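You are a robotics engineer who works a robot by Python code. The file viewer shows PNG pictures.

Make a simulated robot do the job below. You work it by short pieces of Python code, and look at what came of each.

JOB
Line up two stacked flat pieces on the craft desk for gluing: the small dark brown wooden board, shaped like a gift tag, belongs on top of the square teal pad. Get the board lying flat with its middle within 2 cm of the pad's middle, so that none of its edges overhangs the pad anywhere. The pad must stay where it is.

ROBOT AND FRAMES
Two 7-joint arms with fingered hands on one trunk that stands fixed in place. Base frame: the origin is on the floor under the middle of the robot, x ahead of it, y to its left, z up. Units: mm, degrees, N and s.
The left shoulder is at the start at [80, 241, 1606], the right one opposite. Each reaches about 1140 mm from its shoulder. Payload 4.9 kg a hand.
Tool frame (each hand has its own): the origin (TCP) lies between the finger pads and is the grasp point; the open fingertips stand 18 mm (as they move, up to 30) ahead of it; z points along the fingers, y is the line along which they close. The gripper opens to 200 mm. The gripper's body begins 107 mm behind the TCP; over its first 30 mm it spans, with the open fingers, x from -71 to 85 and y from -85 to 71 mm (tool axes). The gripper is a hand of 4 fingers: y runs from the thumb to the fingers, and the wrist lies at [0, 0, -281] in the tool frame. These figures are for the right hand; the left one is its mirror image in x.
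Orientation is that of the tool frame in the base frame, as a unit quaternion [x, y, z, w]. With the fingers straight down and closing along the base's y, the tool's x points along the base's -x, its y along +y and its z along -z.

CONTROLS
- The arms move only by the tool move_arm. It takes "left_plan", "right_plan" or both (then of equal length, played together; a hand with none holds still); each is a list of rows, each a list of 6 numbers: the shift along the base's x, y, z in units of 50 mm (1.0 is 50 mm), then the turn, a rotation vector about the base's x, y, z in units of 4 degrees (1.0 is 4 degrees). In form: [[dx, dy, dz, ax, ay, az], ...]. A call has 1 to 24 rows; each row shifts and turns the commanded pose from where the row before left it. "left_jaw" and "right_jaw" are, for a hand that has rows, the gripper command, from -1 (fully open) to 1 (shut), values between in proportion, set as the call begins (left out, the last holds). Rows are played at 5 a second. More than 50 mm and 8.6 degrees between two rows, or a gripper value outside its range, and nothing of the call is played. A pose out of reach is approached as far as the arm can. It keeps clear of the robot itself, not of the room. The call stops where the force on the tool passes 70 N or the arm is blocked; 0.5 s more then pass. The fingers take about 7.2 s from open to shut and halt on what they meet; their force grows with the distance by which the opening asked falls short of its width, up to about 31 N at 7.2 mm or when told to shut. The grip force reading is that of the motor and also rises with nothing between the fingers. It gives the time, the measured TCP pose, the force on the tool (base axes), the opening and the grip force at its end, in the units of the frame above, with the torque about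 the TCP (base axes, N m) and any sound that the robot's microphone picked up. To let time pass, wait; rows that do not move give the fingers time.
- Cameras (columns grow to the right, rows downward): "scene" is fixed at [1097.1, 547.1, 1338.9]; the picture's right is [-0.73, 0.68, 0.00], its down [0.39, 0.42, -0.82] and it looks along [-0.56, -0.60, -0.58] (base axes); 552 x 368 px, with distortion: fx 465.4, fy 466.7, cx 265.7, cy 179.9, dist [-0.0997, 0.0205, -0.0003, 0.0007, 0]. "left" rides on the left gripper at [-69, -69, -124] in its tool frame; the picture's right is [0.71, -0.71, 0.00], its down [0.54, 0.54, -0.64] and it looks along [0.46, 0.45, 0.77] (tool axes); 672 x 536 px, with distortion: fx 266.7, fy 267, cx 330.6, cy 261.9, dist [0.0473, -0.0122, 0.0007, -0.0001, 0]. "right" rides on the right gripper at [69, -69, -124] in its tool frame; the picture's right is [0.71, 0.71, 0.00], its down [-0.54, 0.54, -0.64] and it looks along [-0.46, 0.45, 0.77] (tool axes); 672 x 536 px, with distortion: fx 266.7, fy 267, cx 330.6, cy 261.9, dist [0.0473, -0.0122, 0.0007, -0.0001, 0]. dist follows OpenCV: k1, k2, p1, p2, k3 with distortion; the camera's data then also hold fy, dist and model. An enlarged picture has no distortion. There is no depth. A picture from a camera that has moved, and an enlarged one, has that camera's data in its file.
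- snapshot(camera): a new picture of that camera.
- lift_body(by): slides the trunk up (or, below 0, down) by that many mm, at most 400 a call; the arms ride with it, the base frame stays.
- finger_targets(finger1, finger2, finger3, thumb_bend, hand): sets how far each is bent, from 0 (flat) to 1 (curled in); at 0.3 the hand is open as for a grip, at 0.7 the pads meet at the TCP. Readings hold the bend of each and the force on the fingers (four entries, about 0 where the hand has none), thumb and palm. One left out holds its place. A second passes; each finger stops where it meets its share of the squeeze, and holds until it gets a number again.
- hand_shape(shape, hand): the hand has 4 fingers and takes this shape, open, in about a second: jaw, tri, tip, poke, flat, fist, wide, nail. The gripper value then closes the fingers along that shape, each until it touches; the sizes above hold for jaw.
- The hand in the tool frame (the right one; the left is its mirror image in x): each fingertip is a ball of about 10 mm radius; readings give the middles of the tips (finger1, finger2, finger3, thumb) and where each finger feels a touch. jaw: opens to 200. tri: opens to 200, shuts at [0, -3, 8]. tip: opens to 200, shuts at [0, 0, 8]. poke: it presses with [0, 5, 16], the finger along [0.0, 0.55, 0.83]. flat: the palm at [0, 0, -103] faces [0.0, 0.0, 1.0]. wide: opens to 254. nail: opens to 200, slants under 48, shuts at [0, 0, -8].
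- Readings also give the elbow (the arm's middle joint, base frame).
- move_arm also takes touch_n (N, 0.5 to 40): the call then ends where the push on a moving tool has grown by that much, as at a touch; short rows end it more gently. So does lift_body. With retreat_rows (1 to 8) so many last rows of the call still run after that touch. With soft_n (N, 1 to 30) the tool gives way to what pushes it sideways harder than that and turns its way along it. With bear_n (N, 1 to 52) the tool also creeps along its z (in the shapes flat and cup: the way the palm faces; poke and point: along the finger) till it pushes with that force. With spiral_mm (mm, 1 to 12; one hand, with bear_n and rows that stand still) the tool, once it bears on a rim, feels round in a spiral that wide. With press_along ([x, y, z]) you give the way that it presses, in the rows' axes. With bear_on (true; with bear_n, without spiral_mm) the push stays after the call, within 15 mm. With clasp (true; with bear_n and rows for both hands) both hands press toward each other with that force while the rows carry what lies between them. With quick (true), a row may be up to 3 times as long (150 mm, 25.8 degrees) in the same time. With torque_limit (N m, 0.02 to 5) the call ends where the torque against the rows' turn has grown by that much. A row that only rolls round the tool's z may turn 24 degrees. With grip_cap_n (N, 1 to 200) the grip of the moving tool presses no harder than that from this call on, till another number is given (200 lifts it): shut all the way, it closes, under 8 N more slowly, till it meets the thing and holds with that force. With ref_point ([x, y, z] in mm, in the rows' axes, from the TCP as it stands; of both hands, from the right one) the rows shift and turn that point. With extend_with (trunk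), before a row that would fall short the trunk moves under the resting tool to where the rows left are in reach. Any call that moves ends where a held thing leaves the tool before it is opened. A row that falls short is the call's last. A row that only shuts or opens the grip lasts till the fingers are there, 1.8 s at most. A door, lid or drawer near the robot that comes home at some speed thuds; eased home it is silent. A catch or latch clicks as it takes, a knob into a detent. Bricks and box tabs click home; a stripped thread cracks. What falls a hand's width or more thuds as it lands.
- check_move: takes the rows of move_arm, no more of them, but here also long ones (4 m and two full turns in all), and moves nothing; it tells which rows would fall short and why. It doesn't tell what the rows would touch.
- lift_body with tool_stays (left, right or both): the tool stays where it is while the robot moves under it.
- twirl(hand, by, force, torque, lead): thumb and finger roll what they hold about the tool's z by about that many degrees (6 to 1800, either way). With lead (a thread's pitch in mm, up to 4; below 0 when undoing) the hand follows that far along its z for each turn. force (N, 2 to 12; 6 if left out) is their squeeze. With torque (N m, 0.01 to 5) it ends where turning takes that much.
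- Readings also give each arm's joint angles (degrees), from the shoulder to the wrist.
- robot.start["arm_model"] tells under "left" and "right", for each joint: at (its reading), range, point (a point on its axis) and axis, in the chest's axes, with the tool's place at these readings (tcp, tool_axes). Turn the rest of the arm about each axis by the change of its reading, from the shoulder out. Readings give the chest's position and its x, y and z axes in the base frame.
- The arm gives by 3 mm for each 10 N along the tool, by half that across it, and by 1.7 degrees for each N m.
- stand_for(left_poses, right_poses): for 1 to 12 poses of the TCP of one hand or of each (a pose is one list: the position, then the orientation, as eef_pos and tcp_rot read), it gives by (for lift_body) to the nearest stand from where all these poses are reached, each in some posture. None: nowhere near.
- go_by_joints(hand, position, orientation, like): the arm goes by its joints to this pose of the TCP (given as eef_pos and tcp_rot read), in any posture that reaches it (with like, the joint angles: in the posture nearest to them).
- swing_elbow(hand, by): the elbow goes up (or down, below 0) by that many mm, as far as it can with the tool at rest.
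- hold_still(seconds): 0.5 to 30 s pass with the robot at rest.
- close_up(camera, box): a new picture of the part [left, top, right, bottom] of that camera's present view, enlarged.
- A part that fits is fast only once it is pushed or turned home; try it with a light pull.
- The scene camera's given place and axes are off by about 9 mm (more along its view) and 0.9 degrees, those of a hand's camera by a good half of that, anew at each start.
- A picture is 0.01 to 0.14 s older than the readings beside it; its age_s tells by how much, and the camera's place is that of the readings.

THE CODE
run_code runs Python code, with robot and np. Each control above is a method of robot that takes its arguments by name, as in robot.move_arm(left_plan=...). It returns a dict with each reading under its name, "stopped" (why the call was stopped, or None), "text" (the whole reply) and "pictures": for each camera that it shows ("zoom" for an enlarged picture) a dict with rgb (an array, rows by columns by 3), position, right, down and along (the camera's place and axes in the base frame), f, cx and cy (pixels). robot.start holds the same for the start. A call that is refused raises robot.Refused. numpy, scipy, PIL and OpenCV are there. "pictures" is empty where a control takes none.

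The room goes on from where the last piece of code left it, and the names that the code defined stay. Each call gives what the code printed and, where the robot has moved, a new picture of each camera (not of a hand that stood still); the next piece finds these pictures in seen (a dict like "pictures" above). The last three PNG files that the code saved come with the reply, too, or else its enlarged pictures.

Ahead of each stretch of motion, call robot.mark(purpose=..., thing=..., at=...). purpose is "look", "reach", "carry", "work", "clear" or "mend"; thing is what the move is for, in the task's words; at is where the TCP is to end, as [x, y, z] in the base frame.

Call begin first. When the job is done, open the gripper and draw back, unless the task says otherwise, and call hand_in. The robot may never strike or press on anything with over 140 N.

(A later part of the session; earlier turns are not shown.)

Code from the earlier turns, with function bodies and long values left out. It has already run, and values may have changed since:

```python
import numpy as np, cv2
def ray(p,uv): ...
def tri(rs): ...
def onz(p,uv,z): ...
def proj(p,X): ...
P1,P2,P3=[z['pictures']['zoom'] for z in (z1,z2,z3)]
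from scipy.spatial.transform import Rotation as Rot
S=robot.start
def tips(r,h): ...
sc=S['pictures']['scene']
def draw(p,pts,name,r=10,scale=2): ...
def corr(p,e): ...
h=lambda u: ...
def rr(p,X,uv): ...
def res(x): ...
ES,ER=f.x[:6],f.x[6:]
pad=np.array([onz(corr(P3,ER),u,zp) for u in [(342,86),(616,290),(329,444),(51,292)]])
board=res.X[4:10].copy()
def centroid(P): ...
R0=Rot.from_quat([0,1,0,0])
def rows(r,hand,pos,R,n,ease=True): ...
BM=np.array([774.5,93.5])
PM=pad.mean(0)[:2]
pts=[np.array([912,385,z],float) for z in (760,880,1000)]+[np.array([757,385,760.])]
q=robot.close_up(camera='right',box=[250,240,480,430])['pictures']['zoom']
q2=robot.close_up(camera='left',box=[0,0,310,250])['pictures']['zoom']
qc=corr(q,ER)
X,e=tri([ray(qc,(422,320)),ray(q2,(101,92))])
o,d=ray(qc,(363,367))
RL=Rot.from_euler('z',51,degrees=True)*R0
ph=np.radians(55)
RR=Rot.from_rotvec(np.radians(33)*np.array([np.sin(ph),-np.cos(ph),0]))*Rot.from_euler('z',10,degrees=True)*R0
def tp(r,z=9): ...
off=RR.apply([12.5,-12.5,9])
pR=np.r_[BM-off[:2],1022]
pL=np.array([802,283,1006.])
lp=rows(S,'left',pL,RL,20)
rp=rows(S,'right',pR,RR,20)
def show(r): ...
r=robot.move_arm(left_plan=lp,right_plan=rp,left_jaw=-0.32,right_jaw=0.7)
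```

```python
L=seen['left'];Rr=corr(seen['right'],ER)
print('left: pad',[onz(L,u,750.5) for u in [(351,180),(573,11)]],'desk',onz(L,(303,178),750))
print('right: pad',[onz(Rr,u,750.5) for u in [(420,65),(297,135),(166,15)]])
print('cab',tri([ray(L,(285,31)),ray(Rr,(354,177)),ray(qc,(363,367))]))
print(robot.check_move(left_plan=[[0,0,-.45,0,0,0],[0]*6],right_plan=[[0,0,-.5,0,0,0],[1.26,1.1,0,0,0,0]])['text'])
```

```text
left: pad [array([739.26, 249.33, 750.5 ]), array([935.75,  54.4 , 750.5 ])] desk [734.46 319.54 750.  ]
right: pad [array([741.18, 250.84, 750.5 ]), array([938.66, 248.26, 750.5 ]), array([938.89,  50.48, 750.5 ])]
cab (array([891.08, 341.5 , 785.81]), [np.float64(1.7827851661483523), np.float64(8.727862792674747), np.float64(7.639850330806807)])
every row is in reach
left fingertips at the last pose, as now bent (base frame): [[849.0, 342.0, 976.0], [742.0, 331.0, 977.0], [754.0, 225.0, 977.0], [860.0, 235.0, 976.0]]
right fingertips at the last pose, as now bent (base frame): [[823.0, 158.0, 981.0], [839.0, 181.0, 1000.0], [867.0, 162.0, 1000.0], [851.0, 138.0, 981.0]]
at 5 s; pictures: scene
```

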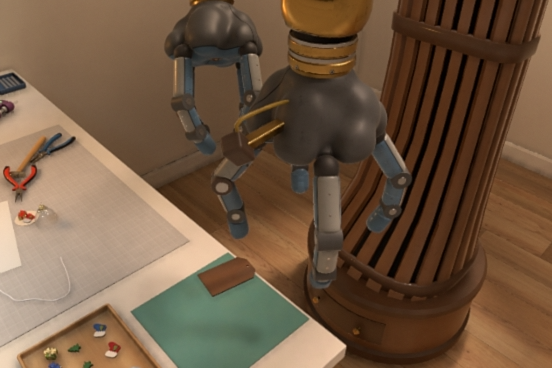

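```python
r=robot.lift_body(by=-222)
show(r)
```

```text
t 8.5 stopped None chest [6.5, 0.4, 1382.8]
left [800.5, 282.6, 786.1] [-0.432, 0.902, 0.0, -0.001] F [-0.1, 0.0, -0.1] M [0.0, -0.01, 0.03] open 132.2 ff [0.0, 0.0, 0.0, 0.1, 0.1, 0.0] j [-3.0, 37.4, 12.0, 61.3, -7.3, -98.0, 133.6]
[[847.9, 342.1, 778.1], [742.1, 329.5, 778.7], [753.3, 224.1, 778.2], [859.5, 234.7, 778.2]]
right [778.2, 101.9, 801.3] [-0.081, 0.956, 0.216, 0.182] F [-0.3, 0.0, -0.4] M [0.02, 0.01, 0.0] open 30.3 ff [0.1, 0.0, 0.0, 0.0, 0.0, 0.0] j [-13.4, 26.0, -9.5, 75.7, 21.6, -73.2, -77.9]
[[758.7, 103.0, 785.8], [774.7, 126.1, 803.7], [802.8, 107.4, 803.7], [786.6, 82.9, 784.4]]
at 8 s; pictures: scene, right, left
```

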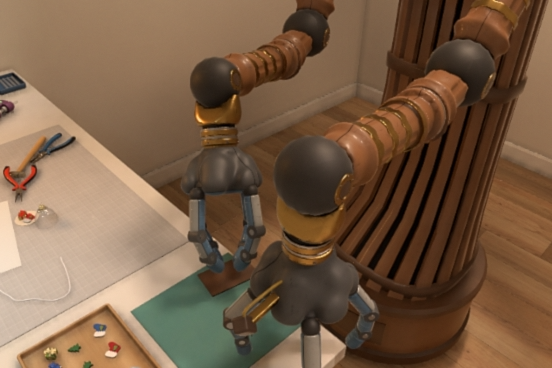

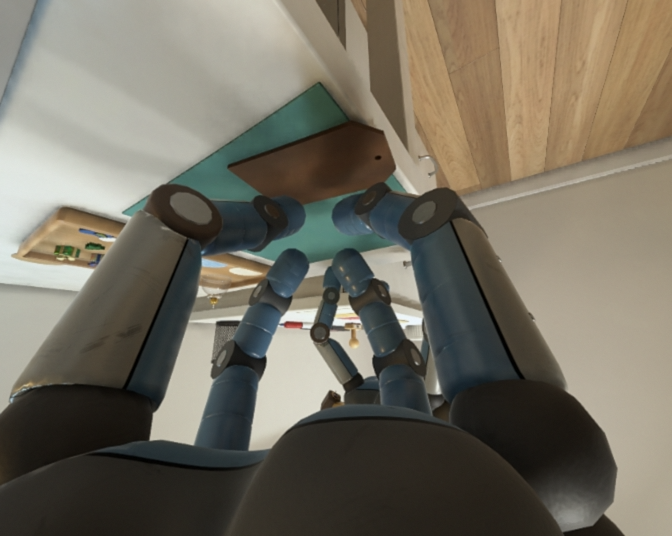

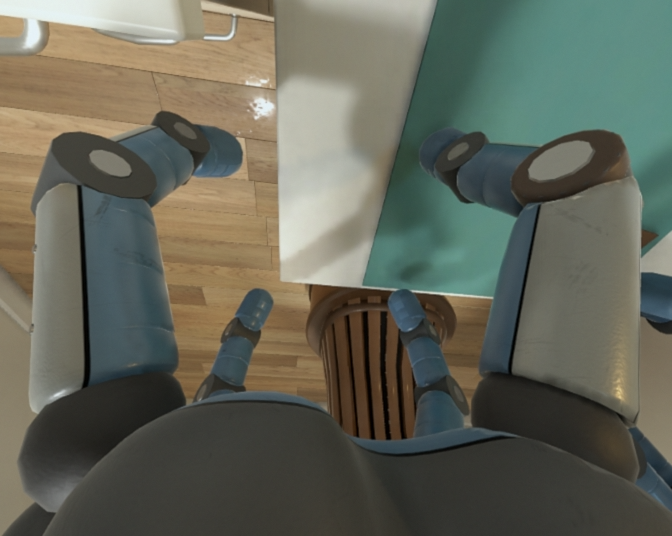

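```python
L2=seen['left'];R2=corr(seen['right'],ER)
print('pad corner',onz(L2,(362,286),750.5),'edge',onz(L2,(437,0),750.5),'desk',onz(L2,(280,280),750),onz(L2,(275,0),750))
print(tri([ray(L2,(362,286)),ray(L,(351,180))]))
print('hole',tri([ray(R2,(378,158)),ray(corr(P3,ER),(424,150)),ray(corr(P2,ES),(406,125))]))
print('board',[onz(R2,u,754) for u in [(378,158),(228,168),(349,123)]],'pad',onz(R2,(319,82),750.5))
```

```text
pad corner [741.64 251.88 750.5 ] edge [910.31 252.29 750.5 ] desk [740.85 319.64 750.  ] [903.25 318.93 750.  ]
(array([736.95, 249.6 , 745.53]), [np.float64(0.9255404988642008), np.float64(0.9255404988641558)])
hole (array([738.08, 100.92, 755.76]), [np.float64(1.814563956648582), np.float64(1.708715729014037), np.float64(0.30103926032396217)])
board [array([740.9 , 104.85, 754.  ]), array([818.35,  61.9 , 754.  ]), array([741.46,  73.93, 754.  ])] pad [742.48  51.68 750.5 ]
at 8 s; pictures: none, as the robot has not moved
```

```python
robot.mark(purpose='work',thing='teal pad (hold it in place)',at=[803.,285.,768.])
lp=[[1.5/50,1.2/50,-5/50,0,0,0],[1.5/50,1.2/50,-5/50,0,0,0],[0,0,-4/50,0,0,0]]+[[0,0,-2/50,0,0,0]]*6
r=robot.move_arm(left_plan=lp,touch_n=2.5);show(r)
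if r['stopped']:
    r=robot.move_arm(left_plan=[[0]*6]*3,bear_n=10,bear_on=True);show(r);print(r['text'])
```

```text
t 10.1 stopped stopped in row 5 (left hand): the force on the tool changed by as much as was asked; the commanded pose now lies on the row's line, as far along as the tool got chest [6.8, 0.5, 1382.7]
left [803.9, 284.5, 770.2] [-0.432, 0.902, 0.0, -0.003] F [-0.2, 0.1, 0.7] M [-0.04, 0.06, -0.04] open 132.3 ff [0.0, 0.0, 0.9, 0.1, 0.1, 0.0] j [-2.6, 38.1, 12.1, 58.0, -7.4, -95.5, 133.5]
[[851.2, 344.0, 761.9], [745.5, 331.4, 762.9], [756.8, 225.7, 762.5], [862.9, 236.6, 762.2]]
right [778.5, 101.9, 800.8] [-0.081, 0.956, 0.216, 0.181] F [0.3, 0.0, -0.1] M [-0.01, -0.02, 0.0] open 30.3 ff [0.0, 0.0, 0.1, 0.0, 0.1, 0.0] j [-13.4, 26.0, -9.5, 75.6, 21.6, -73.2, -77.9]
[[759.0, 103.0, 785.4], [775.0, 126.1, 803.2], [803.1, 107.4, 803.2], [786.8, 82.9, 783.9]]
t 11.2 stopped None chest [5.2, 0.2, 1383.9]
left [804.4, 284.3, 769.4] [-0.429, 0.903, -0.006, -0.007] F [-0.2, 1.1, 10.1] M [-0.59, 0.3, -0.12] open 131.9 ff [0.0, 0.0, 8.3, 0.1, 2.4, 0.0] j [-2.4, 38.5, 12.4, 57.1, -6.8, -95.2, 132.9]
[[852.1, 343.4, 760.1], [746.3, 331.5, 761.5], [755.1, 225.8, 762.1], [863.1, 235.9, 762.0]]
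right [778.1, 101.7, 801.0] [-0.081, 0.956, 0.215, 0.182] F [0.0, -0.4, -0.4] M [0.02, 0.03, 0.02] open 30.3 ff [0.0, 0.0, 0.0, 0.1, 0.0, 0.1] j [-13.4, 26.1, -9.5, 75.4, 21.7, -73.1, -78.0]
[[758.6, 102.8, 785.5], [774.7, 125.9, 803.4], [802.7, 107.2, 803.4], [786.5, 82.7, 784.2]]
time: 11.2
left_eef_pos: [804.4, 284.3, 769.4]
left_tcp_rot: [-0.429, 0.903, -0.006, -0.007]
left_ft_force: [-0.2, 1.1, 10.1]
left_mean force: [-0.83, 0.35, 7.71]
left_still pressing with: 10
left_moment: [-0.59, 0.3, -0.12]
left_opening: 131.9
left_grasp_force: 0.0
left_shape: jaw
left_bend: [0.44, 0.44, 0.44, 0.44]
left_finger forces: [0.0, 0.0, 8.3, 0.1, 2.4, 0.0]
left_fingertips: [[-76.1, 0.4, 7.9], [0.0, 74.9, 7.5], [76.3, 1.3, 8.7], [0.3, -76.0, 7.8]]
left_touch: [-, -, [78.5, 0.8, 18.5], [-6.2, -81.5, 17.5]]
left_joint angles: [-2.4, 38.5, 12.4, 57.1, -6.8, -95.2, 132.9]
left_elbow: [390.2, 238.0, 1059.8]
right_eef_pos: [778.1, 101.7, 801.0]
right_tcp_rot: [-0.081, 0.956, 0.215, 0.182]
right_ft_force: [0.0, -0.4, -0.4]
right_mean force: [0.05, 0.2, 0.02]
right_moment: [0.02, 0.03, 0.02]
right_opening: 30.3
right_grasp_force: 0.1
right_shape: jaw
right_bend: [0.64, 0.64, 0.64, 0.64]
right_finger forces: [0.0, 0.0, 0.0, 0.1, 0.0, 0.1]
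right_fingertips: [[23.8, -0.4, 7.4], [0.4, 23.4, 7.6], [-24.0, 0.1, 8.1], [0.2, -25.4, 8.4]]
right_joint angles: [-13.4, 26.1, -9.5, 75.4, 21.7, -73.1, -78.0]
right_elbow: [302.6, -181.3, 999.2]
left joints allow a turn about the tool's z of: [330.0, -40.0]
trunk travel left (down, up): [-402.0, 438.0]
chest position: [5.2, 0.2, 1383.9]
chest axes: [[1.0, 0.0, -0.0039], [0.0, 1.0, -0.0005], [0.0039, 0.0005, 1.0]]
at 11 s; pictures: scene, left
```

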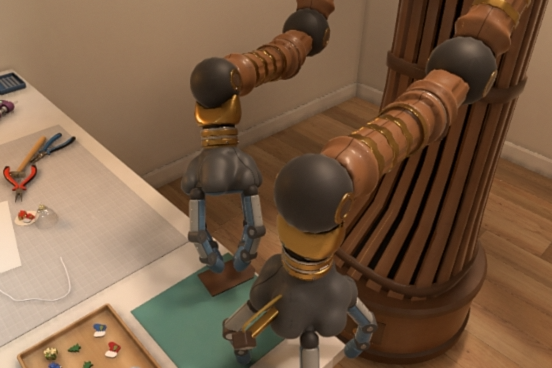

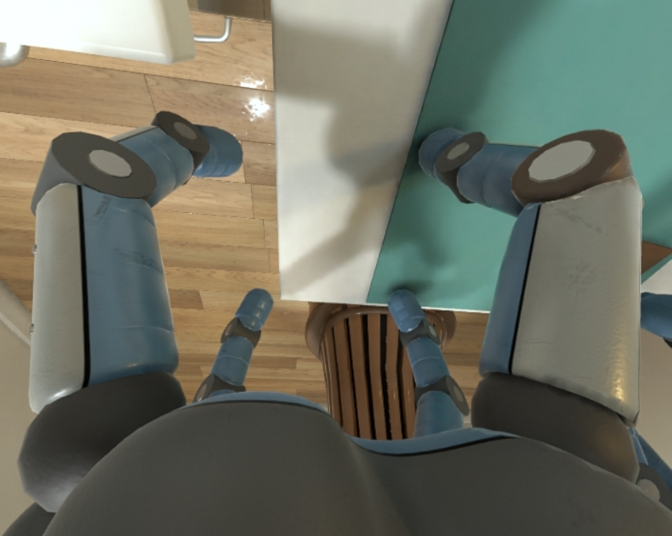

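```python
robot.mark(purpose='reach',thing='wooden board',at=[781.5,104.,781.])
rp=[[1.2/50,.8/50,-5/50,0,0,0]]*3+[[0,0,-1.5/50,0,0,0]]*7
r=robot.move_arm(right_plan=rp,touch_n=2.0);show(r);print(r.get('right_touch'),r.get('left_still pressing with'))
zz=robot.close_up(camera='scene',box=[120,230,330,368])
```

```text
t 13.2 stopped stopped in row 7 (right hand): the force on the tool changed by as much as was asked; the commanded pose now lies on the row's line, as far along as the tool got chest [5.4, 0.4, 1383.9]
left [804.1, 284.7, 769.6] [-0.429, 0.903, -0.005, -0.006] F [0.3, 1.5, 8.6] M [-0.51, 0.25, -0.07] open 132.2 ff [0.0, 0.0, 7.1, 0.1, 2.2, 0.0] j [-2.4, 38.5, 12.4, 57.2, -6.9, -95.3, 132.8]
[[851.8, 343.8, 760.5], [746.0, 331.9, 761.8], [755.9, 226.1, 762.2], [862.8, 236.3, 762.1]]
right [782.5, 102.3, 782.2] [-0.082, 0.956, 0.216, 0.181] F [-0.7, -0.2, 1.8] M [-0.01, 0.01, 0.01] open 29.6 ff [0.0, 0.1, 0.1, 0.1, 1.1, 0.1] j [-13.5, 26.5, -9.6, 72.4, 22.0, -70.6, -78.8]
[[763.0, 103.3, 766.7], [779.0, 126.5, 784.6], [807.1, 107.9, 784.6], [790.6, 84.7, 766.2]]
[None, None, None, [6.1, -24.7, 18.7]] 10
at 13 s; pictures: scene, right, 027_zoom.png
```

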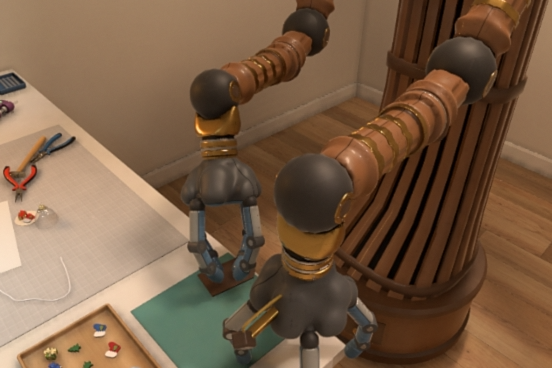

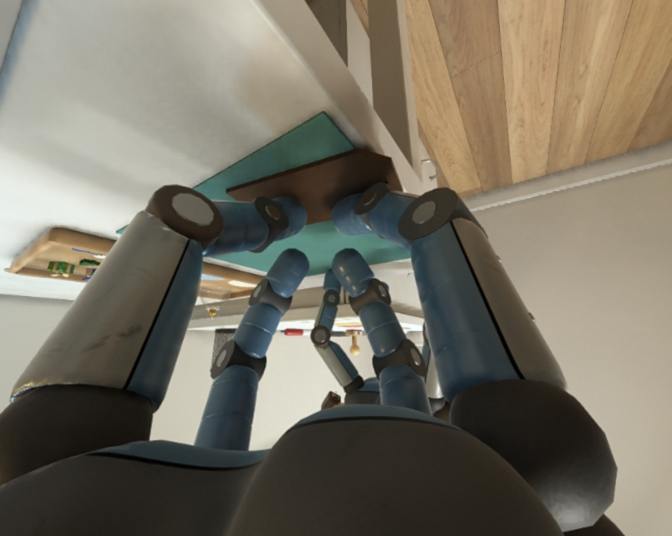

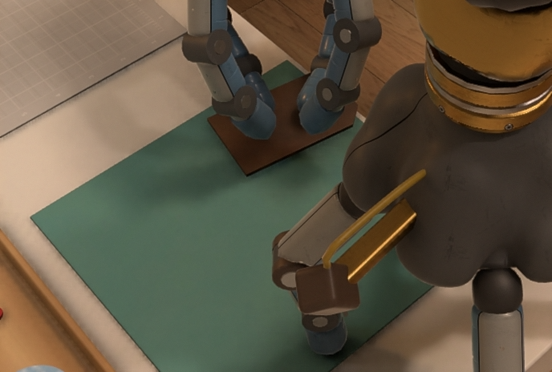

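```python
D=PM-BM;p_start=np.array(r['right_eef_pos']);print(D)
robot.mark(purpose='work',thing='wooden board (slide it to the middle of the teal pad)',at=[float(p_start[0]+D[0]),float(p_start[1]+D[1]),781.])
fr=[0,0,0,.02,.04,.05,.06,.06,.06,.04]
rp=[[float(D[0]*a/50),float(D[1]*a/50),0,0,0,0] for a in fr]
r=robot.move_arm(right_plan=rp,bear_n=3.5,press_along=[0,0,-1]);show(r);print(r.get('right_touch'),r.get('left_still pressing with'))
zz=robot.close_up(camera='scene',box=[120,230,330,368])
```

```text
[62.88 55.08]
t 15.5 stopped None chest [5.2, 0.3, 1383.9]
left [804.2, 284.3, 769.3] [-0.428, 0.904, -0.006, -0.007] F [-0.9, -0.3, 10.7] M [-0.57, 0.27, -0.19] open 132.3 ff [0.0, 0.0, 7.7, 0.0, 2.3, 0.0] j [-2.4, 38.5, 12.4, 57.1, -6.8, -95.2, 132.6]
[[852.1, 343.3, 760.0], [746.2, 331.6, 761.4], [755.8, 225.8, 762.1], [862.7, 235.8, 761.9]]
right [802.8, 121.9, 784.3] [-0.082, 0.956, 0.216, 0.182] F [0.7, -0.4, 4.0] M [-0.07, 0.02, -0.02] open 29.3 ff [0.0, 0.0, 0.0, 0.0, 3.4, 0.0] j [-14.8, 30.5, -9.8, 66.2, 22.3, -68.1, -78.4]
[[783.3, 123.0, 768.8], [799.3, 146.1, 786.7], [827.4, 127.4, 786.7], [810.8, 103.2, 766.6]]
[None, None, None, [6.1, -27.2, 20.0]] 10
at 16 s; pictures: scene, right, 030_zoom.png
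```

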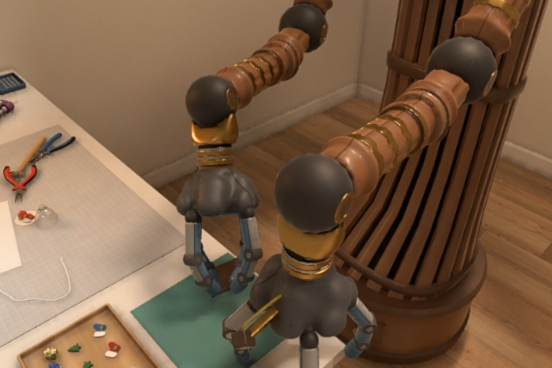

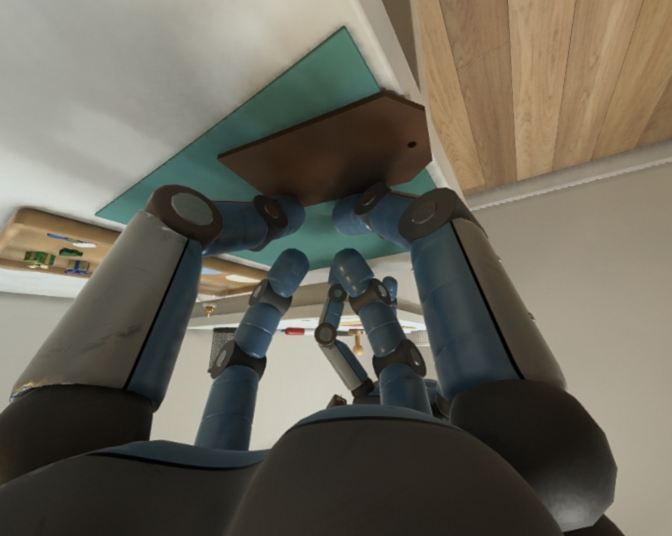

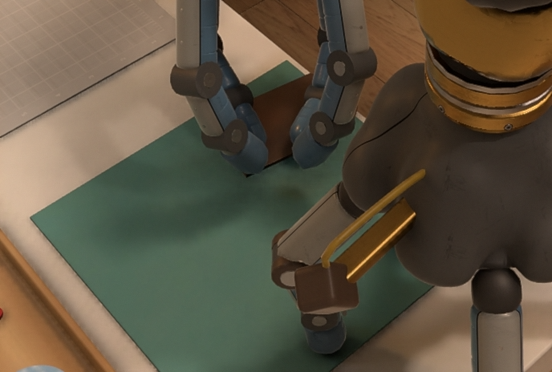

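```python
w=robot.close_up(camera='right',box=[200,60,450,260])['pictures']['zoom'];wc=corr(w,ER)
b3=board.copy();b3[:,2]=755.3;b3[:,:2]+=[1.5,1.5]
draw(wc,list(b3)+[np.r_[pad[0,:2]+1.5,751.5]],'a.png',r=.6,scale=2)
draw(wc,list(tips(r,'right')),'b.png',r=10,scale=1)
print(r['text'])
```

```text
a.png [ 99.04 522.35]
a.png [468.6  802.67]
a.png [1142.61  644.52]
a.png [1257.42  533.5 ]
a.png [1215.58  271.56]
a.png [994.08 185.86]
a.png [ 797.21 -169.95]
b.png [401.49 421.91]
b.png [395.89 542.47]
b.png [255.08 543.83]
b.png [239.35 411.61]
time: 15.5
left_eef_pos: [804.2, 284.3, 769.3]
left_tcp_rot: [-0.428, 0.904, -0.006, -0.007]
left_ft_force: [-0.9, -0.3, 10.7]
left_still pressing with: 10
left_moment: [-0.57, 0.27, -0.19]
left_opening: 132.3
left_grasp_force: 0.1
left_shape: jaw
left_bend: [0.44, 0.44, 0.44, 0.44]
left_finger forces: [0.0, 0.0, 7.7, 0.0, 2.3, 0.0]
left_fingertips: [[-76.1, 0.4, 7.9], [0.0, 74.9, 7.5], [75.8, 0.4, 8.5], [0.3, -76.0, 7.8]]
left_touch: [-, -, [77.9, 0.7, 19.4], [-6.1, -82.0, 18.4]]
left_joint angles: [-2.4, 38.5, 12.4, 57.1, -6.8, -95.2, 132.6]
left_elbow: [390.2, 238.0, 1059.8]
right_eef_pos: [802.8, 121.9, 784.3]
right_tcp_rot: [-0.082, 0.956, 0.216, 0.182]
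right_ft_force: [0.7, -0.4, 4.0]
right_moment: [-0.07, 0.02, -0.02]
right_opening: 29.3
right_grasp_force: 0.0
right_shape: jaw
right_bend: [0.64, 0.64, 0.64, 0.64]
right_finger forces: [0.0, 0.0, 0.0, 0.0, 3.4, 0.0]
right_fingertips: [[23.8, -0.4, 7.4], [0.4, 23.4, 7.6], [-24.0, 0.1, 8.1], [0.9, -25.4, 9.1]]
right_touch: [-, -, -, [6.1, -27.2, 20.0]]
right_joint angles: [-14.8, 30.5, -9.8, 66.2, 22.3, -68.1, -78.4]
right_elbow: [333.0, -166.9, 1019.2]
right joints allow a turn about the tool's z of: [320.0, -100.0]
trunk travel left (down, up): [-402.0, 438.0]
chest position: [5.2, 0.3, 1383.9]
chest axes: [[1.0, 0.0, -0.0039], [0.0, 1.0, -0.0006], [0.0039, 0.0006, 1.0]]
at 16 s; pictures: a.png, b.png
```

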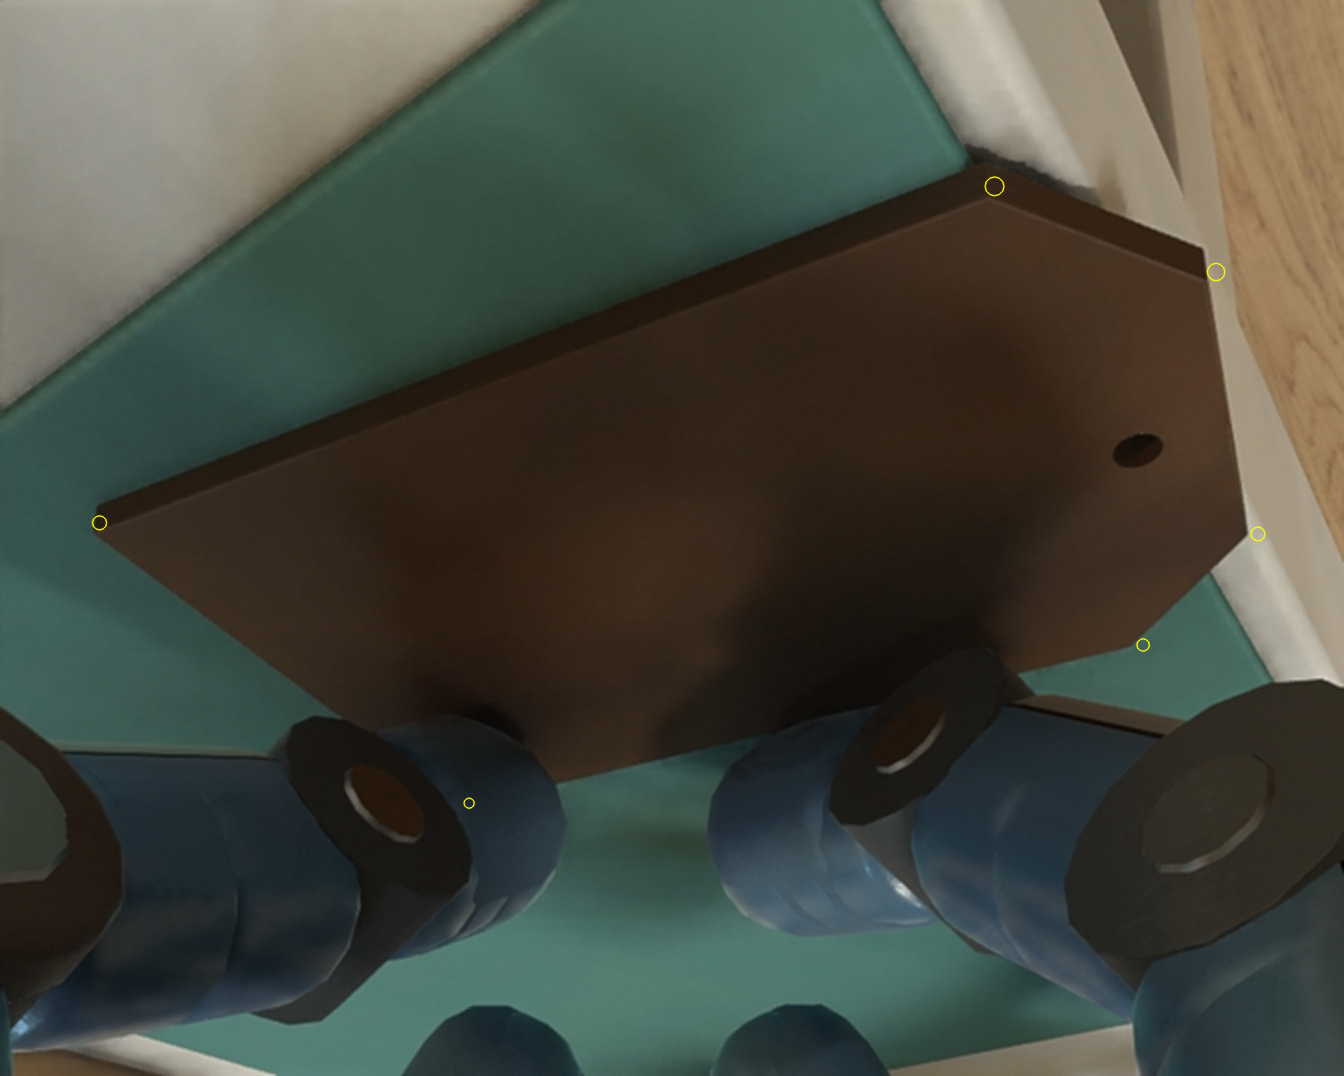

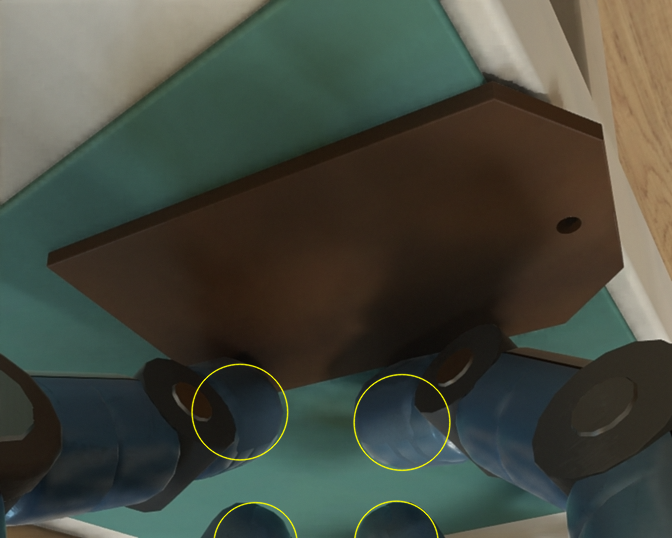

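```python
for top,bot in [((992,199),(988,162)),((1207,280),(1203,249)),((95,533),(98,506))]:
    T=onz(wc,h(top),755.3)
    ts=np.arange(1,7,.05);e=[np.linalg.norm(proj(wc,T-[0,0,t])-h(bot)) for t in ts];print(T,'thick',ts[np.argmin(e)])
print([onz(wc,h(u),755.3) for u in [(1247,535),(1132,646),(1137,450)]])
print('pad edge',[onz(wc,h(u),751.8) for u in [(872,0),(962,160),(1205,580),(1265,682)]])
a=robot.close_up(camera='scene',box=[176,250,268,311])['pictures']['zoom'];draw(corr(a,ES),list(tips(r,'right')),'a.png',r=10,scale=2)
b=robot.close_up(camera='right',box=[250,180,390,292])['pictures']['zoom'];draw(corr(b,ER),[],'b.png',r=10,scale=1)
c=robot.close_up(camera='scene',box=[196,306,288,367])['pictures']['zoom'];draw(corr(c,ES),list(tips(r,'left'))[3:],'c.png',r=10,scale=2)
```

```text
[739.45  74.01 755.3 ] thick 3.100000000000002
[730.07  88.35 755.3 ] thick 2.7000000000000015
[815.84  60.46 755.3 ] thick 2.7500000000000018
[array([735.25, 117.51, 755.3 ]), array([748.98, 128.15, 755.3 ]), array([739.51, 101.83, 755.3 ])]
pad edge [array([740.78,  60.73, 751.8 ]), array([740.96,  73.24, 751.8 ]), array([741.24, 126.89, 751.8 ]), array([741.26, 148.18, 751.8 ])]
a.png [709.52 372.95]
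a.png [722.02 439.82]
a.png [462.13 470.64]
a.png [460.79 406.51]
c.png [561.41 619.61]
at 16 s; pictures: a.png, b.png, c.png
```

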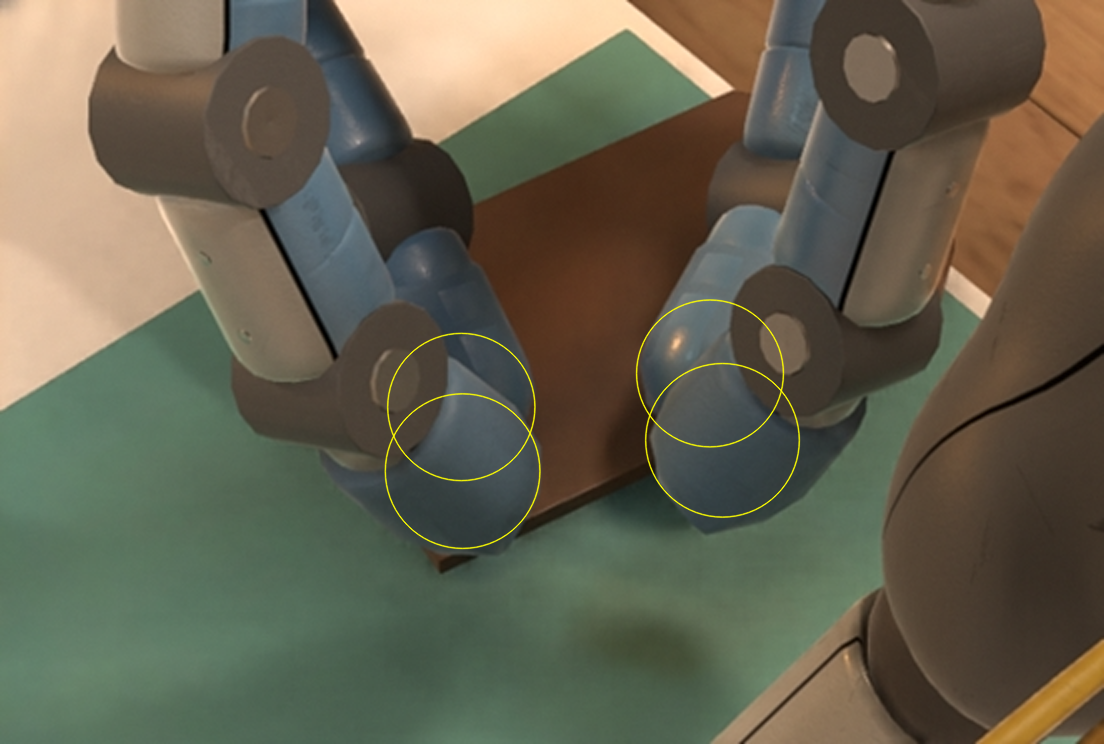

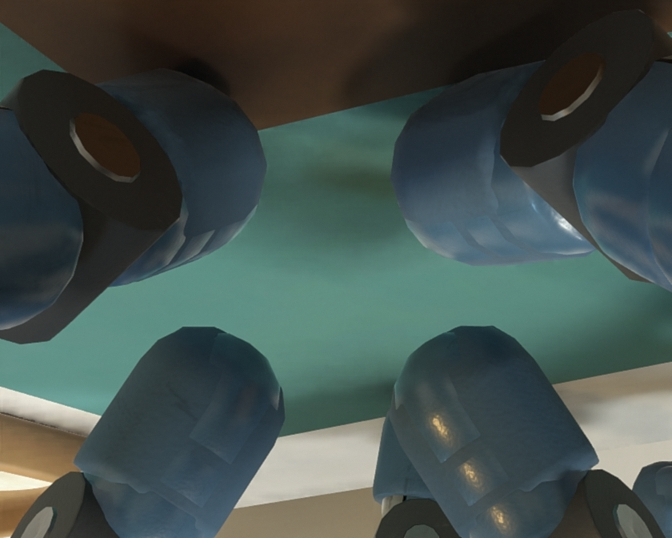

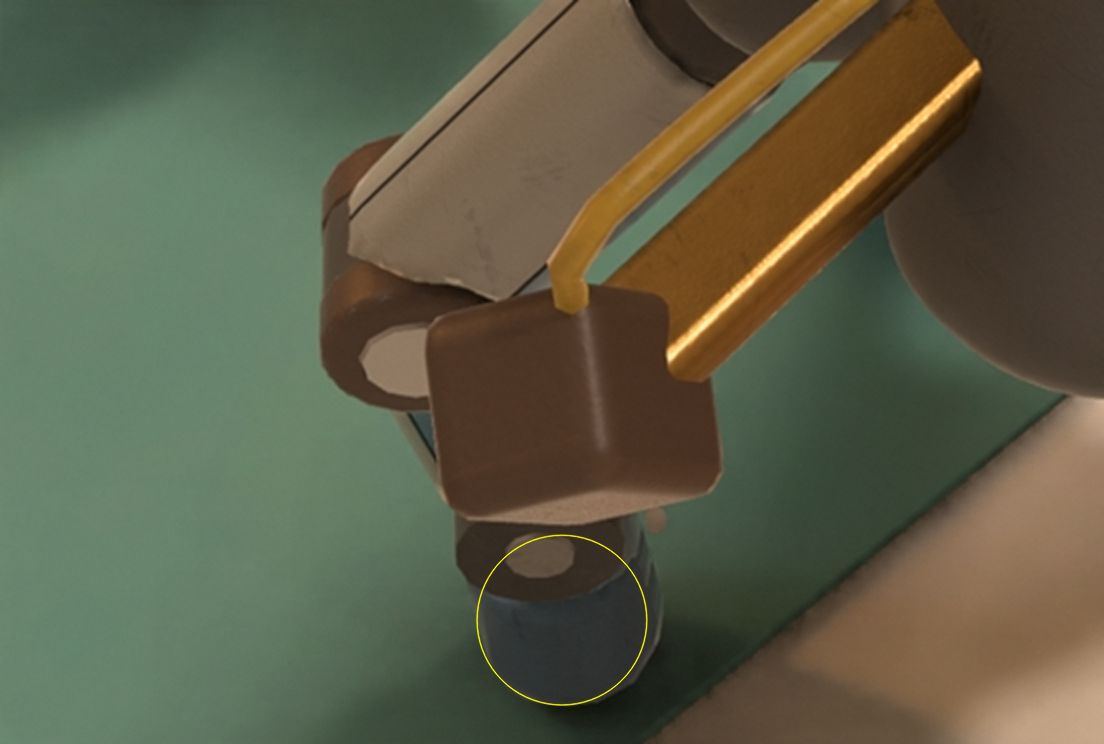

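```python
C=np.array([777.8,95.1]);u=np.array([0.9846,-0.175]);v=np.array([0.175,0.9846])
A0=C-55.6*u-11.5*v;B0=C+2.8*u-38.5*v
RP=Rot.from_rotvec(np.radians(-0.55)*np.array([np.cos(ph),np.sin(ph),0]))*RR
t=RP.apply(tp(45.5,8));print(t)
pP=np.r_[(A0+B0)/2-(t[0]+t[3])[:2]/2,796];print(pP,t+pP,A0,B0)
assert t[0,2]<t[3,2]
robot.mark(purpose='mend',thing='wooden board (fingertips slid over it; get behind its edges)',at=[float(pP[0]),float(pP[1]),789.])
rp=np.array(rows(r,'right',pP,RP,7));rp=np.vstack([np.zeros(6),rp])
z0=r['right_eef_pos'][2];zs=np.array([z0,790,795,799,801,801,800,798,796]);rp[:,2]=np.diff(zs)/50
r=robot.move_arm(right_plan=rp.tolist(),right_jaw=0.29);show(r);print(r.get('left_still pressing with'))
w=robot.close_up(camera='right',box=[180,110,460,334])['pictures']['zoom'];draw(corr(w,ER),list(tips(r,'right')),'a.png',r=10,scale=2)
zz=robot.close_up(camera='scene',box=[160,230,280,310])['pictures']['zoom'];draw(zz,[],'b.png')
```

```text
[[-39.14  -0.21 -24.54]
 [ -8.46  44.18  10.5 ]
 [ 44.24   7.28  11.12]
 [ 13.57 -37.12 -23.92]]
[760.22  93.77 796.  ] [[721.08  93.56 771.46]
 [751.76 137.96 806.5 ]
 [804.46 101.05 807.12]
 [773.79  56.65 772.08]] [721.04  93.51] [773.82  56.7 ]
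t 18.2 stopped None chest [5.4, 0.2, 1383.9]
left [804.4, 284.1, 769.3] [-0.427, 0.904, -0.007, -0.008] F [-1.0, -0.8, 9.8] M [-0.56, 0.13, -0.25] open 131.6 ff [0.1, 0.0, 6.2, 0.0, 3.3, 0.1] j [-2.4, 38.6, 12.4, 57.0, -6.8, -95.3, 132.6]
[[852.4, 343.0, 759.8], [746.5, 331.5, 761.4], [755.9, 225.7, 762.3], [862.8, 235.4, 762.0]]
right [762.8, 93.9, 794.0] [-0.082, 0.956, 0.212, 0.185] F [0.4, 0.7, 0.4] M [0.04, -0.03, -0.05] open 72.9 ff [0.0, 0.0, 0.1, 0.1, 0.0, 0.1] j [-12.8, 23.3, -10.0, 78.7, 20.9, -73.4, -77.8]
[[723.0, 93.8, 769.4], [754.4, 138.5, 804.6], [807.4, 101.0, 805.5], [776.3, 56.2, 770.7]]
10
a.png [949.4  390.59]
a.png [895.67 816.29]
a.png [438.31 819.22]
a.png [354.38 397.49]
at 18 s; pictures: scene, right, a.png, b.png
```

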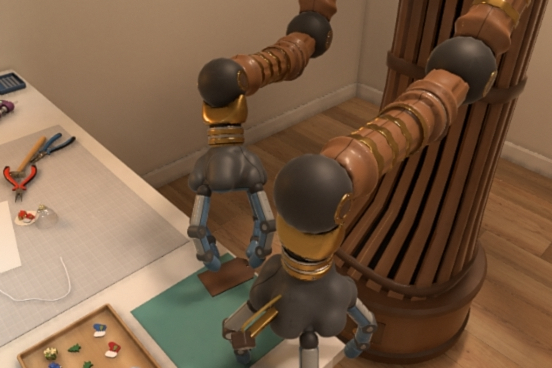

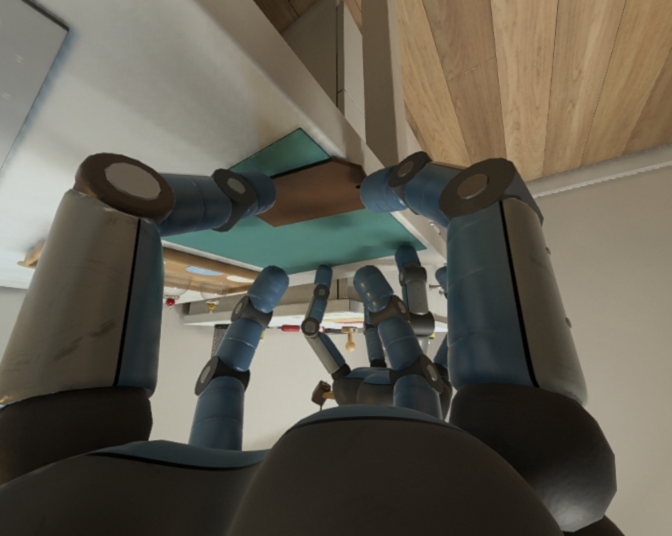

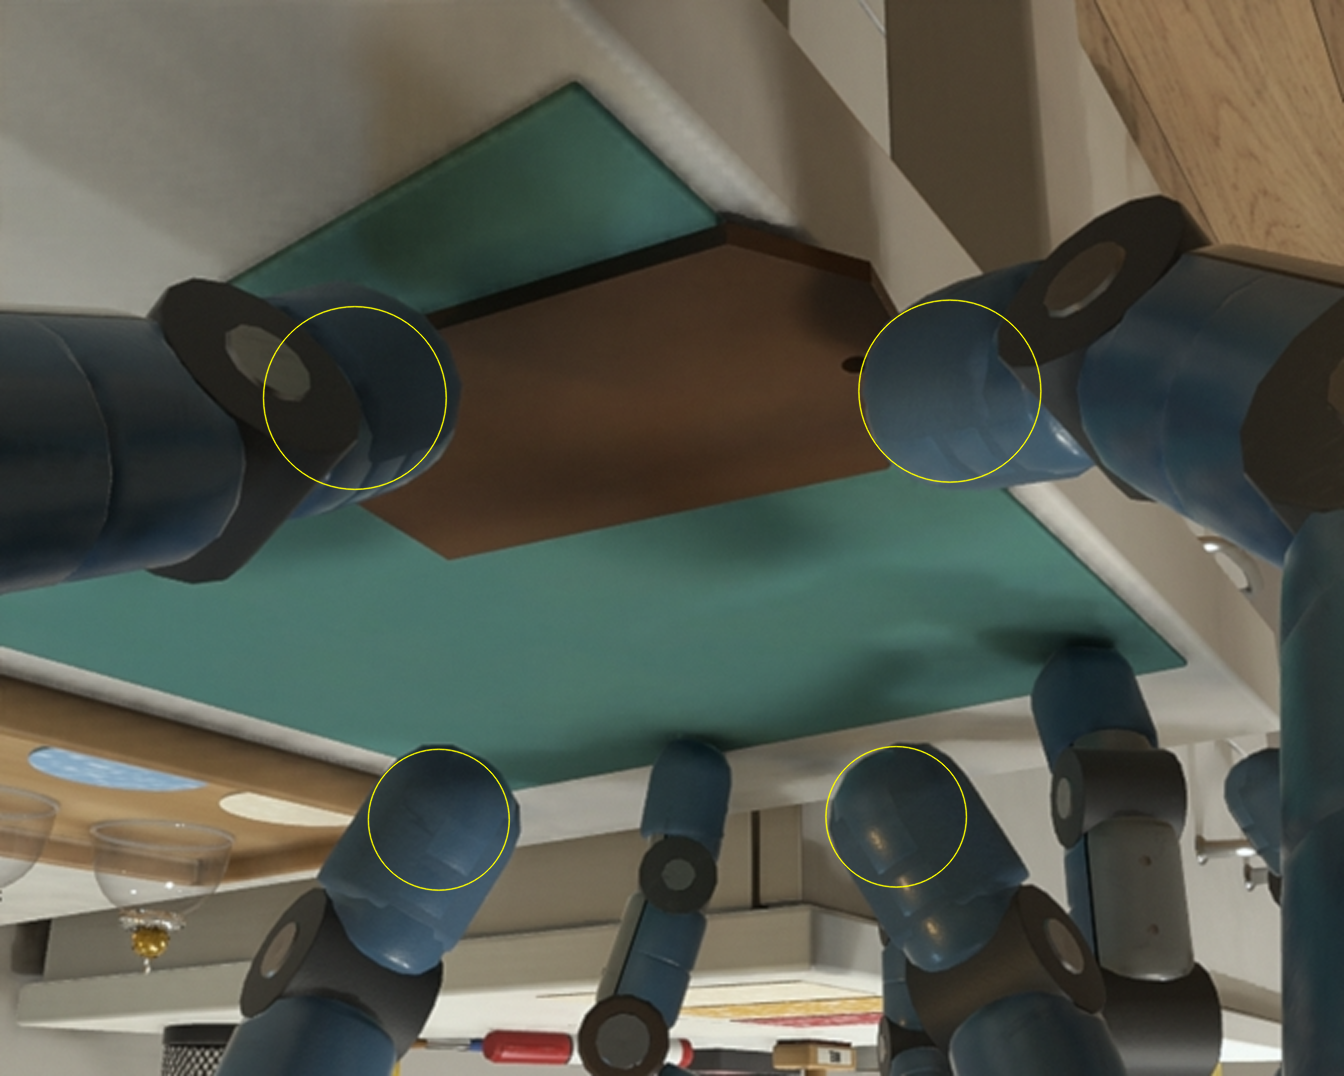

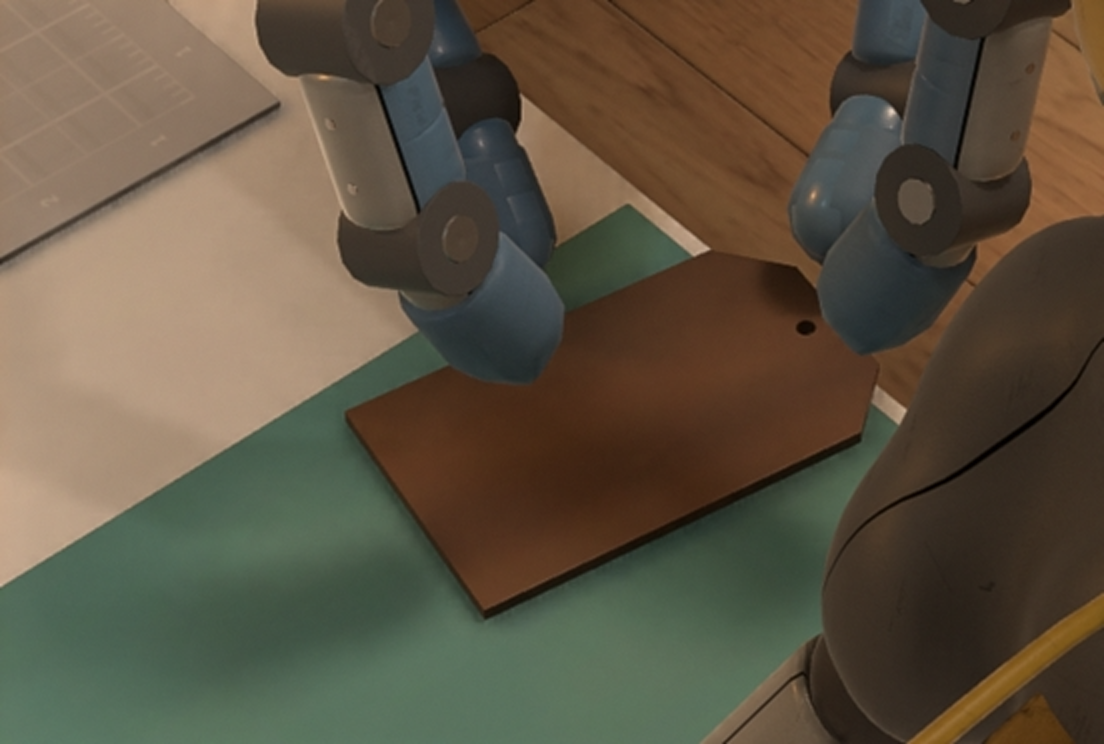

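```python
wc=corr(w,ER)
obs={'c5':(728,243),'c4':(870,281),'c1':(450,558),'hole':(857,365)}
ref={'c5':(739.5,74.0),'c4':(730.1,88.4),'c1':(825.3,114.7),'hole':(739.5,101.8)}
for z in (753,754,755.3):print(z,{k:(onz(wc,h(x),z)[:2]-ref[k]).round(1).tolist() for k,x in obs.items()},onz(wc,h((577,88)),z-3),onz(wc,h((1185,664)),z-3))
T=tips(r,'right')
for i in (0,3):print((T[i,:2]-C)@u,(T[i,:2]-C)@v)
print(Rot.from_quat(r['right_tcp_rot']).apply(tp(46,8)))
```

```text
753 {'c5': [1.6, 3.0], 'c4': [1.3, 3.5], 'c1': [3.4, 4.3], 'hole': [1.7, 4.6]} [742.19  52.71 750.  ] [741.7  254.07 750.  ]
754 {'c5': [0.8, 1.9], 'c4': [0.6, 2.3], 'c1': [1.7, 2.7], 'hole': [0.9, 3.2]} [741.46  51.93 751.  ] [740.97 251.19 751.  ]
755.3 {'c5': [-0.1, 0.5], 'c4': [-0.2, 0.7], 'c1': [-0.5, 0.8], 'hole': [-0.1, 1.4]} [740.5  50.9 752.3] [740.02 247.45 752.3 ]
-53.69623189891474 -10.890850092385788
5.33779563187304 -38.5390084030169
[[-39.68  -0.12 -24.61]
 [ -8.27  44.73  10.52]
 [ 44.78   7.09  11.14]
 [ 13.37 -37.76 -23.99]]
at 18 s; pictures: none, as the robot has not moved
```

```python
robot.mark(purpose='reach',thing='wooden board (its near edges)',at=[760.,94.,789.])
rp=[[-1/50,0,-1.2/50,0,0,0]]*2+[[0,0,-.8/50,0,0,0]]*8
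r=robot.move_arm(right_plan=rp,touch_n=1.5);show(r);print(r.get('right_touch'),r.get('left_still pressing with'))
w=robot.close_up(camera='right',box=[200,110,440,302])['pictures']['zoom'];draw(corr(w,ER),[],'a.png',r=10,scale=2)
zz=robot.close_up(camera='scene',box=[160,230,280,310])['pictures']['zoom'];draw(zz,[],'b.png')
```

```text
t 20.5 stopped stopped in row 9 (right hand): the force on the tool changed by as much as was asked; the commanded pose now lies on the row's line, as far along as the tool got chest [5.1, 0.3, 1383.9]
left [804.0, 284.6, 769.3] [-0.429, 0.903, -0.006, -0.007] F [-0.2, 0.4, 10.1] M [-0.58, 0.31, -0.05] open 131.6 ff [0.1, 0.0, 8.1, 0.0, 1.9, 0.0] j [-2.3, 38.7, 12.4, 56.9, -6.9, -95.3, 132.8]
[[851.7, 343.7, 760.0], [745.9, 331.8, 761.4], [755.7, 226.0, 762.1], [862.7, 236.2, 761.9]]
right [760.3, 93.4, 787.8] [-0.083, 0.956, 0.211, 0.185] F [0.1, 0.2, 1.5] M [-0.04, -0.01, -0.01] open 71.0 ff [0.0, 0.0, 0.0, 0.0, 1.2, 0.0] j [-12.8, 23.0, -10.1, 78.5, 20.8, -72.9, -77.9]
[[720.5, 93.2, 763.1], [751.8, 138.0, 798.3], [804.9, 100.6, 799.3], [774.0, 56.4, 764.3]]
[None, None, None, [6.2, -47.2, 19.1]] 10
at 20 s; pictures: scene, right, a.png, b.png
```

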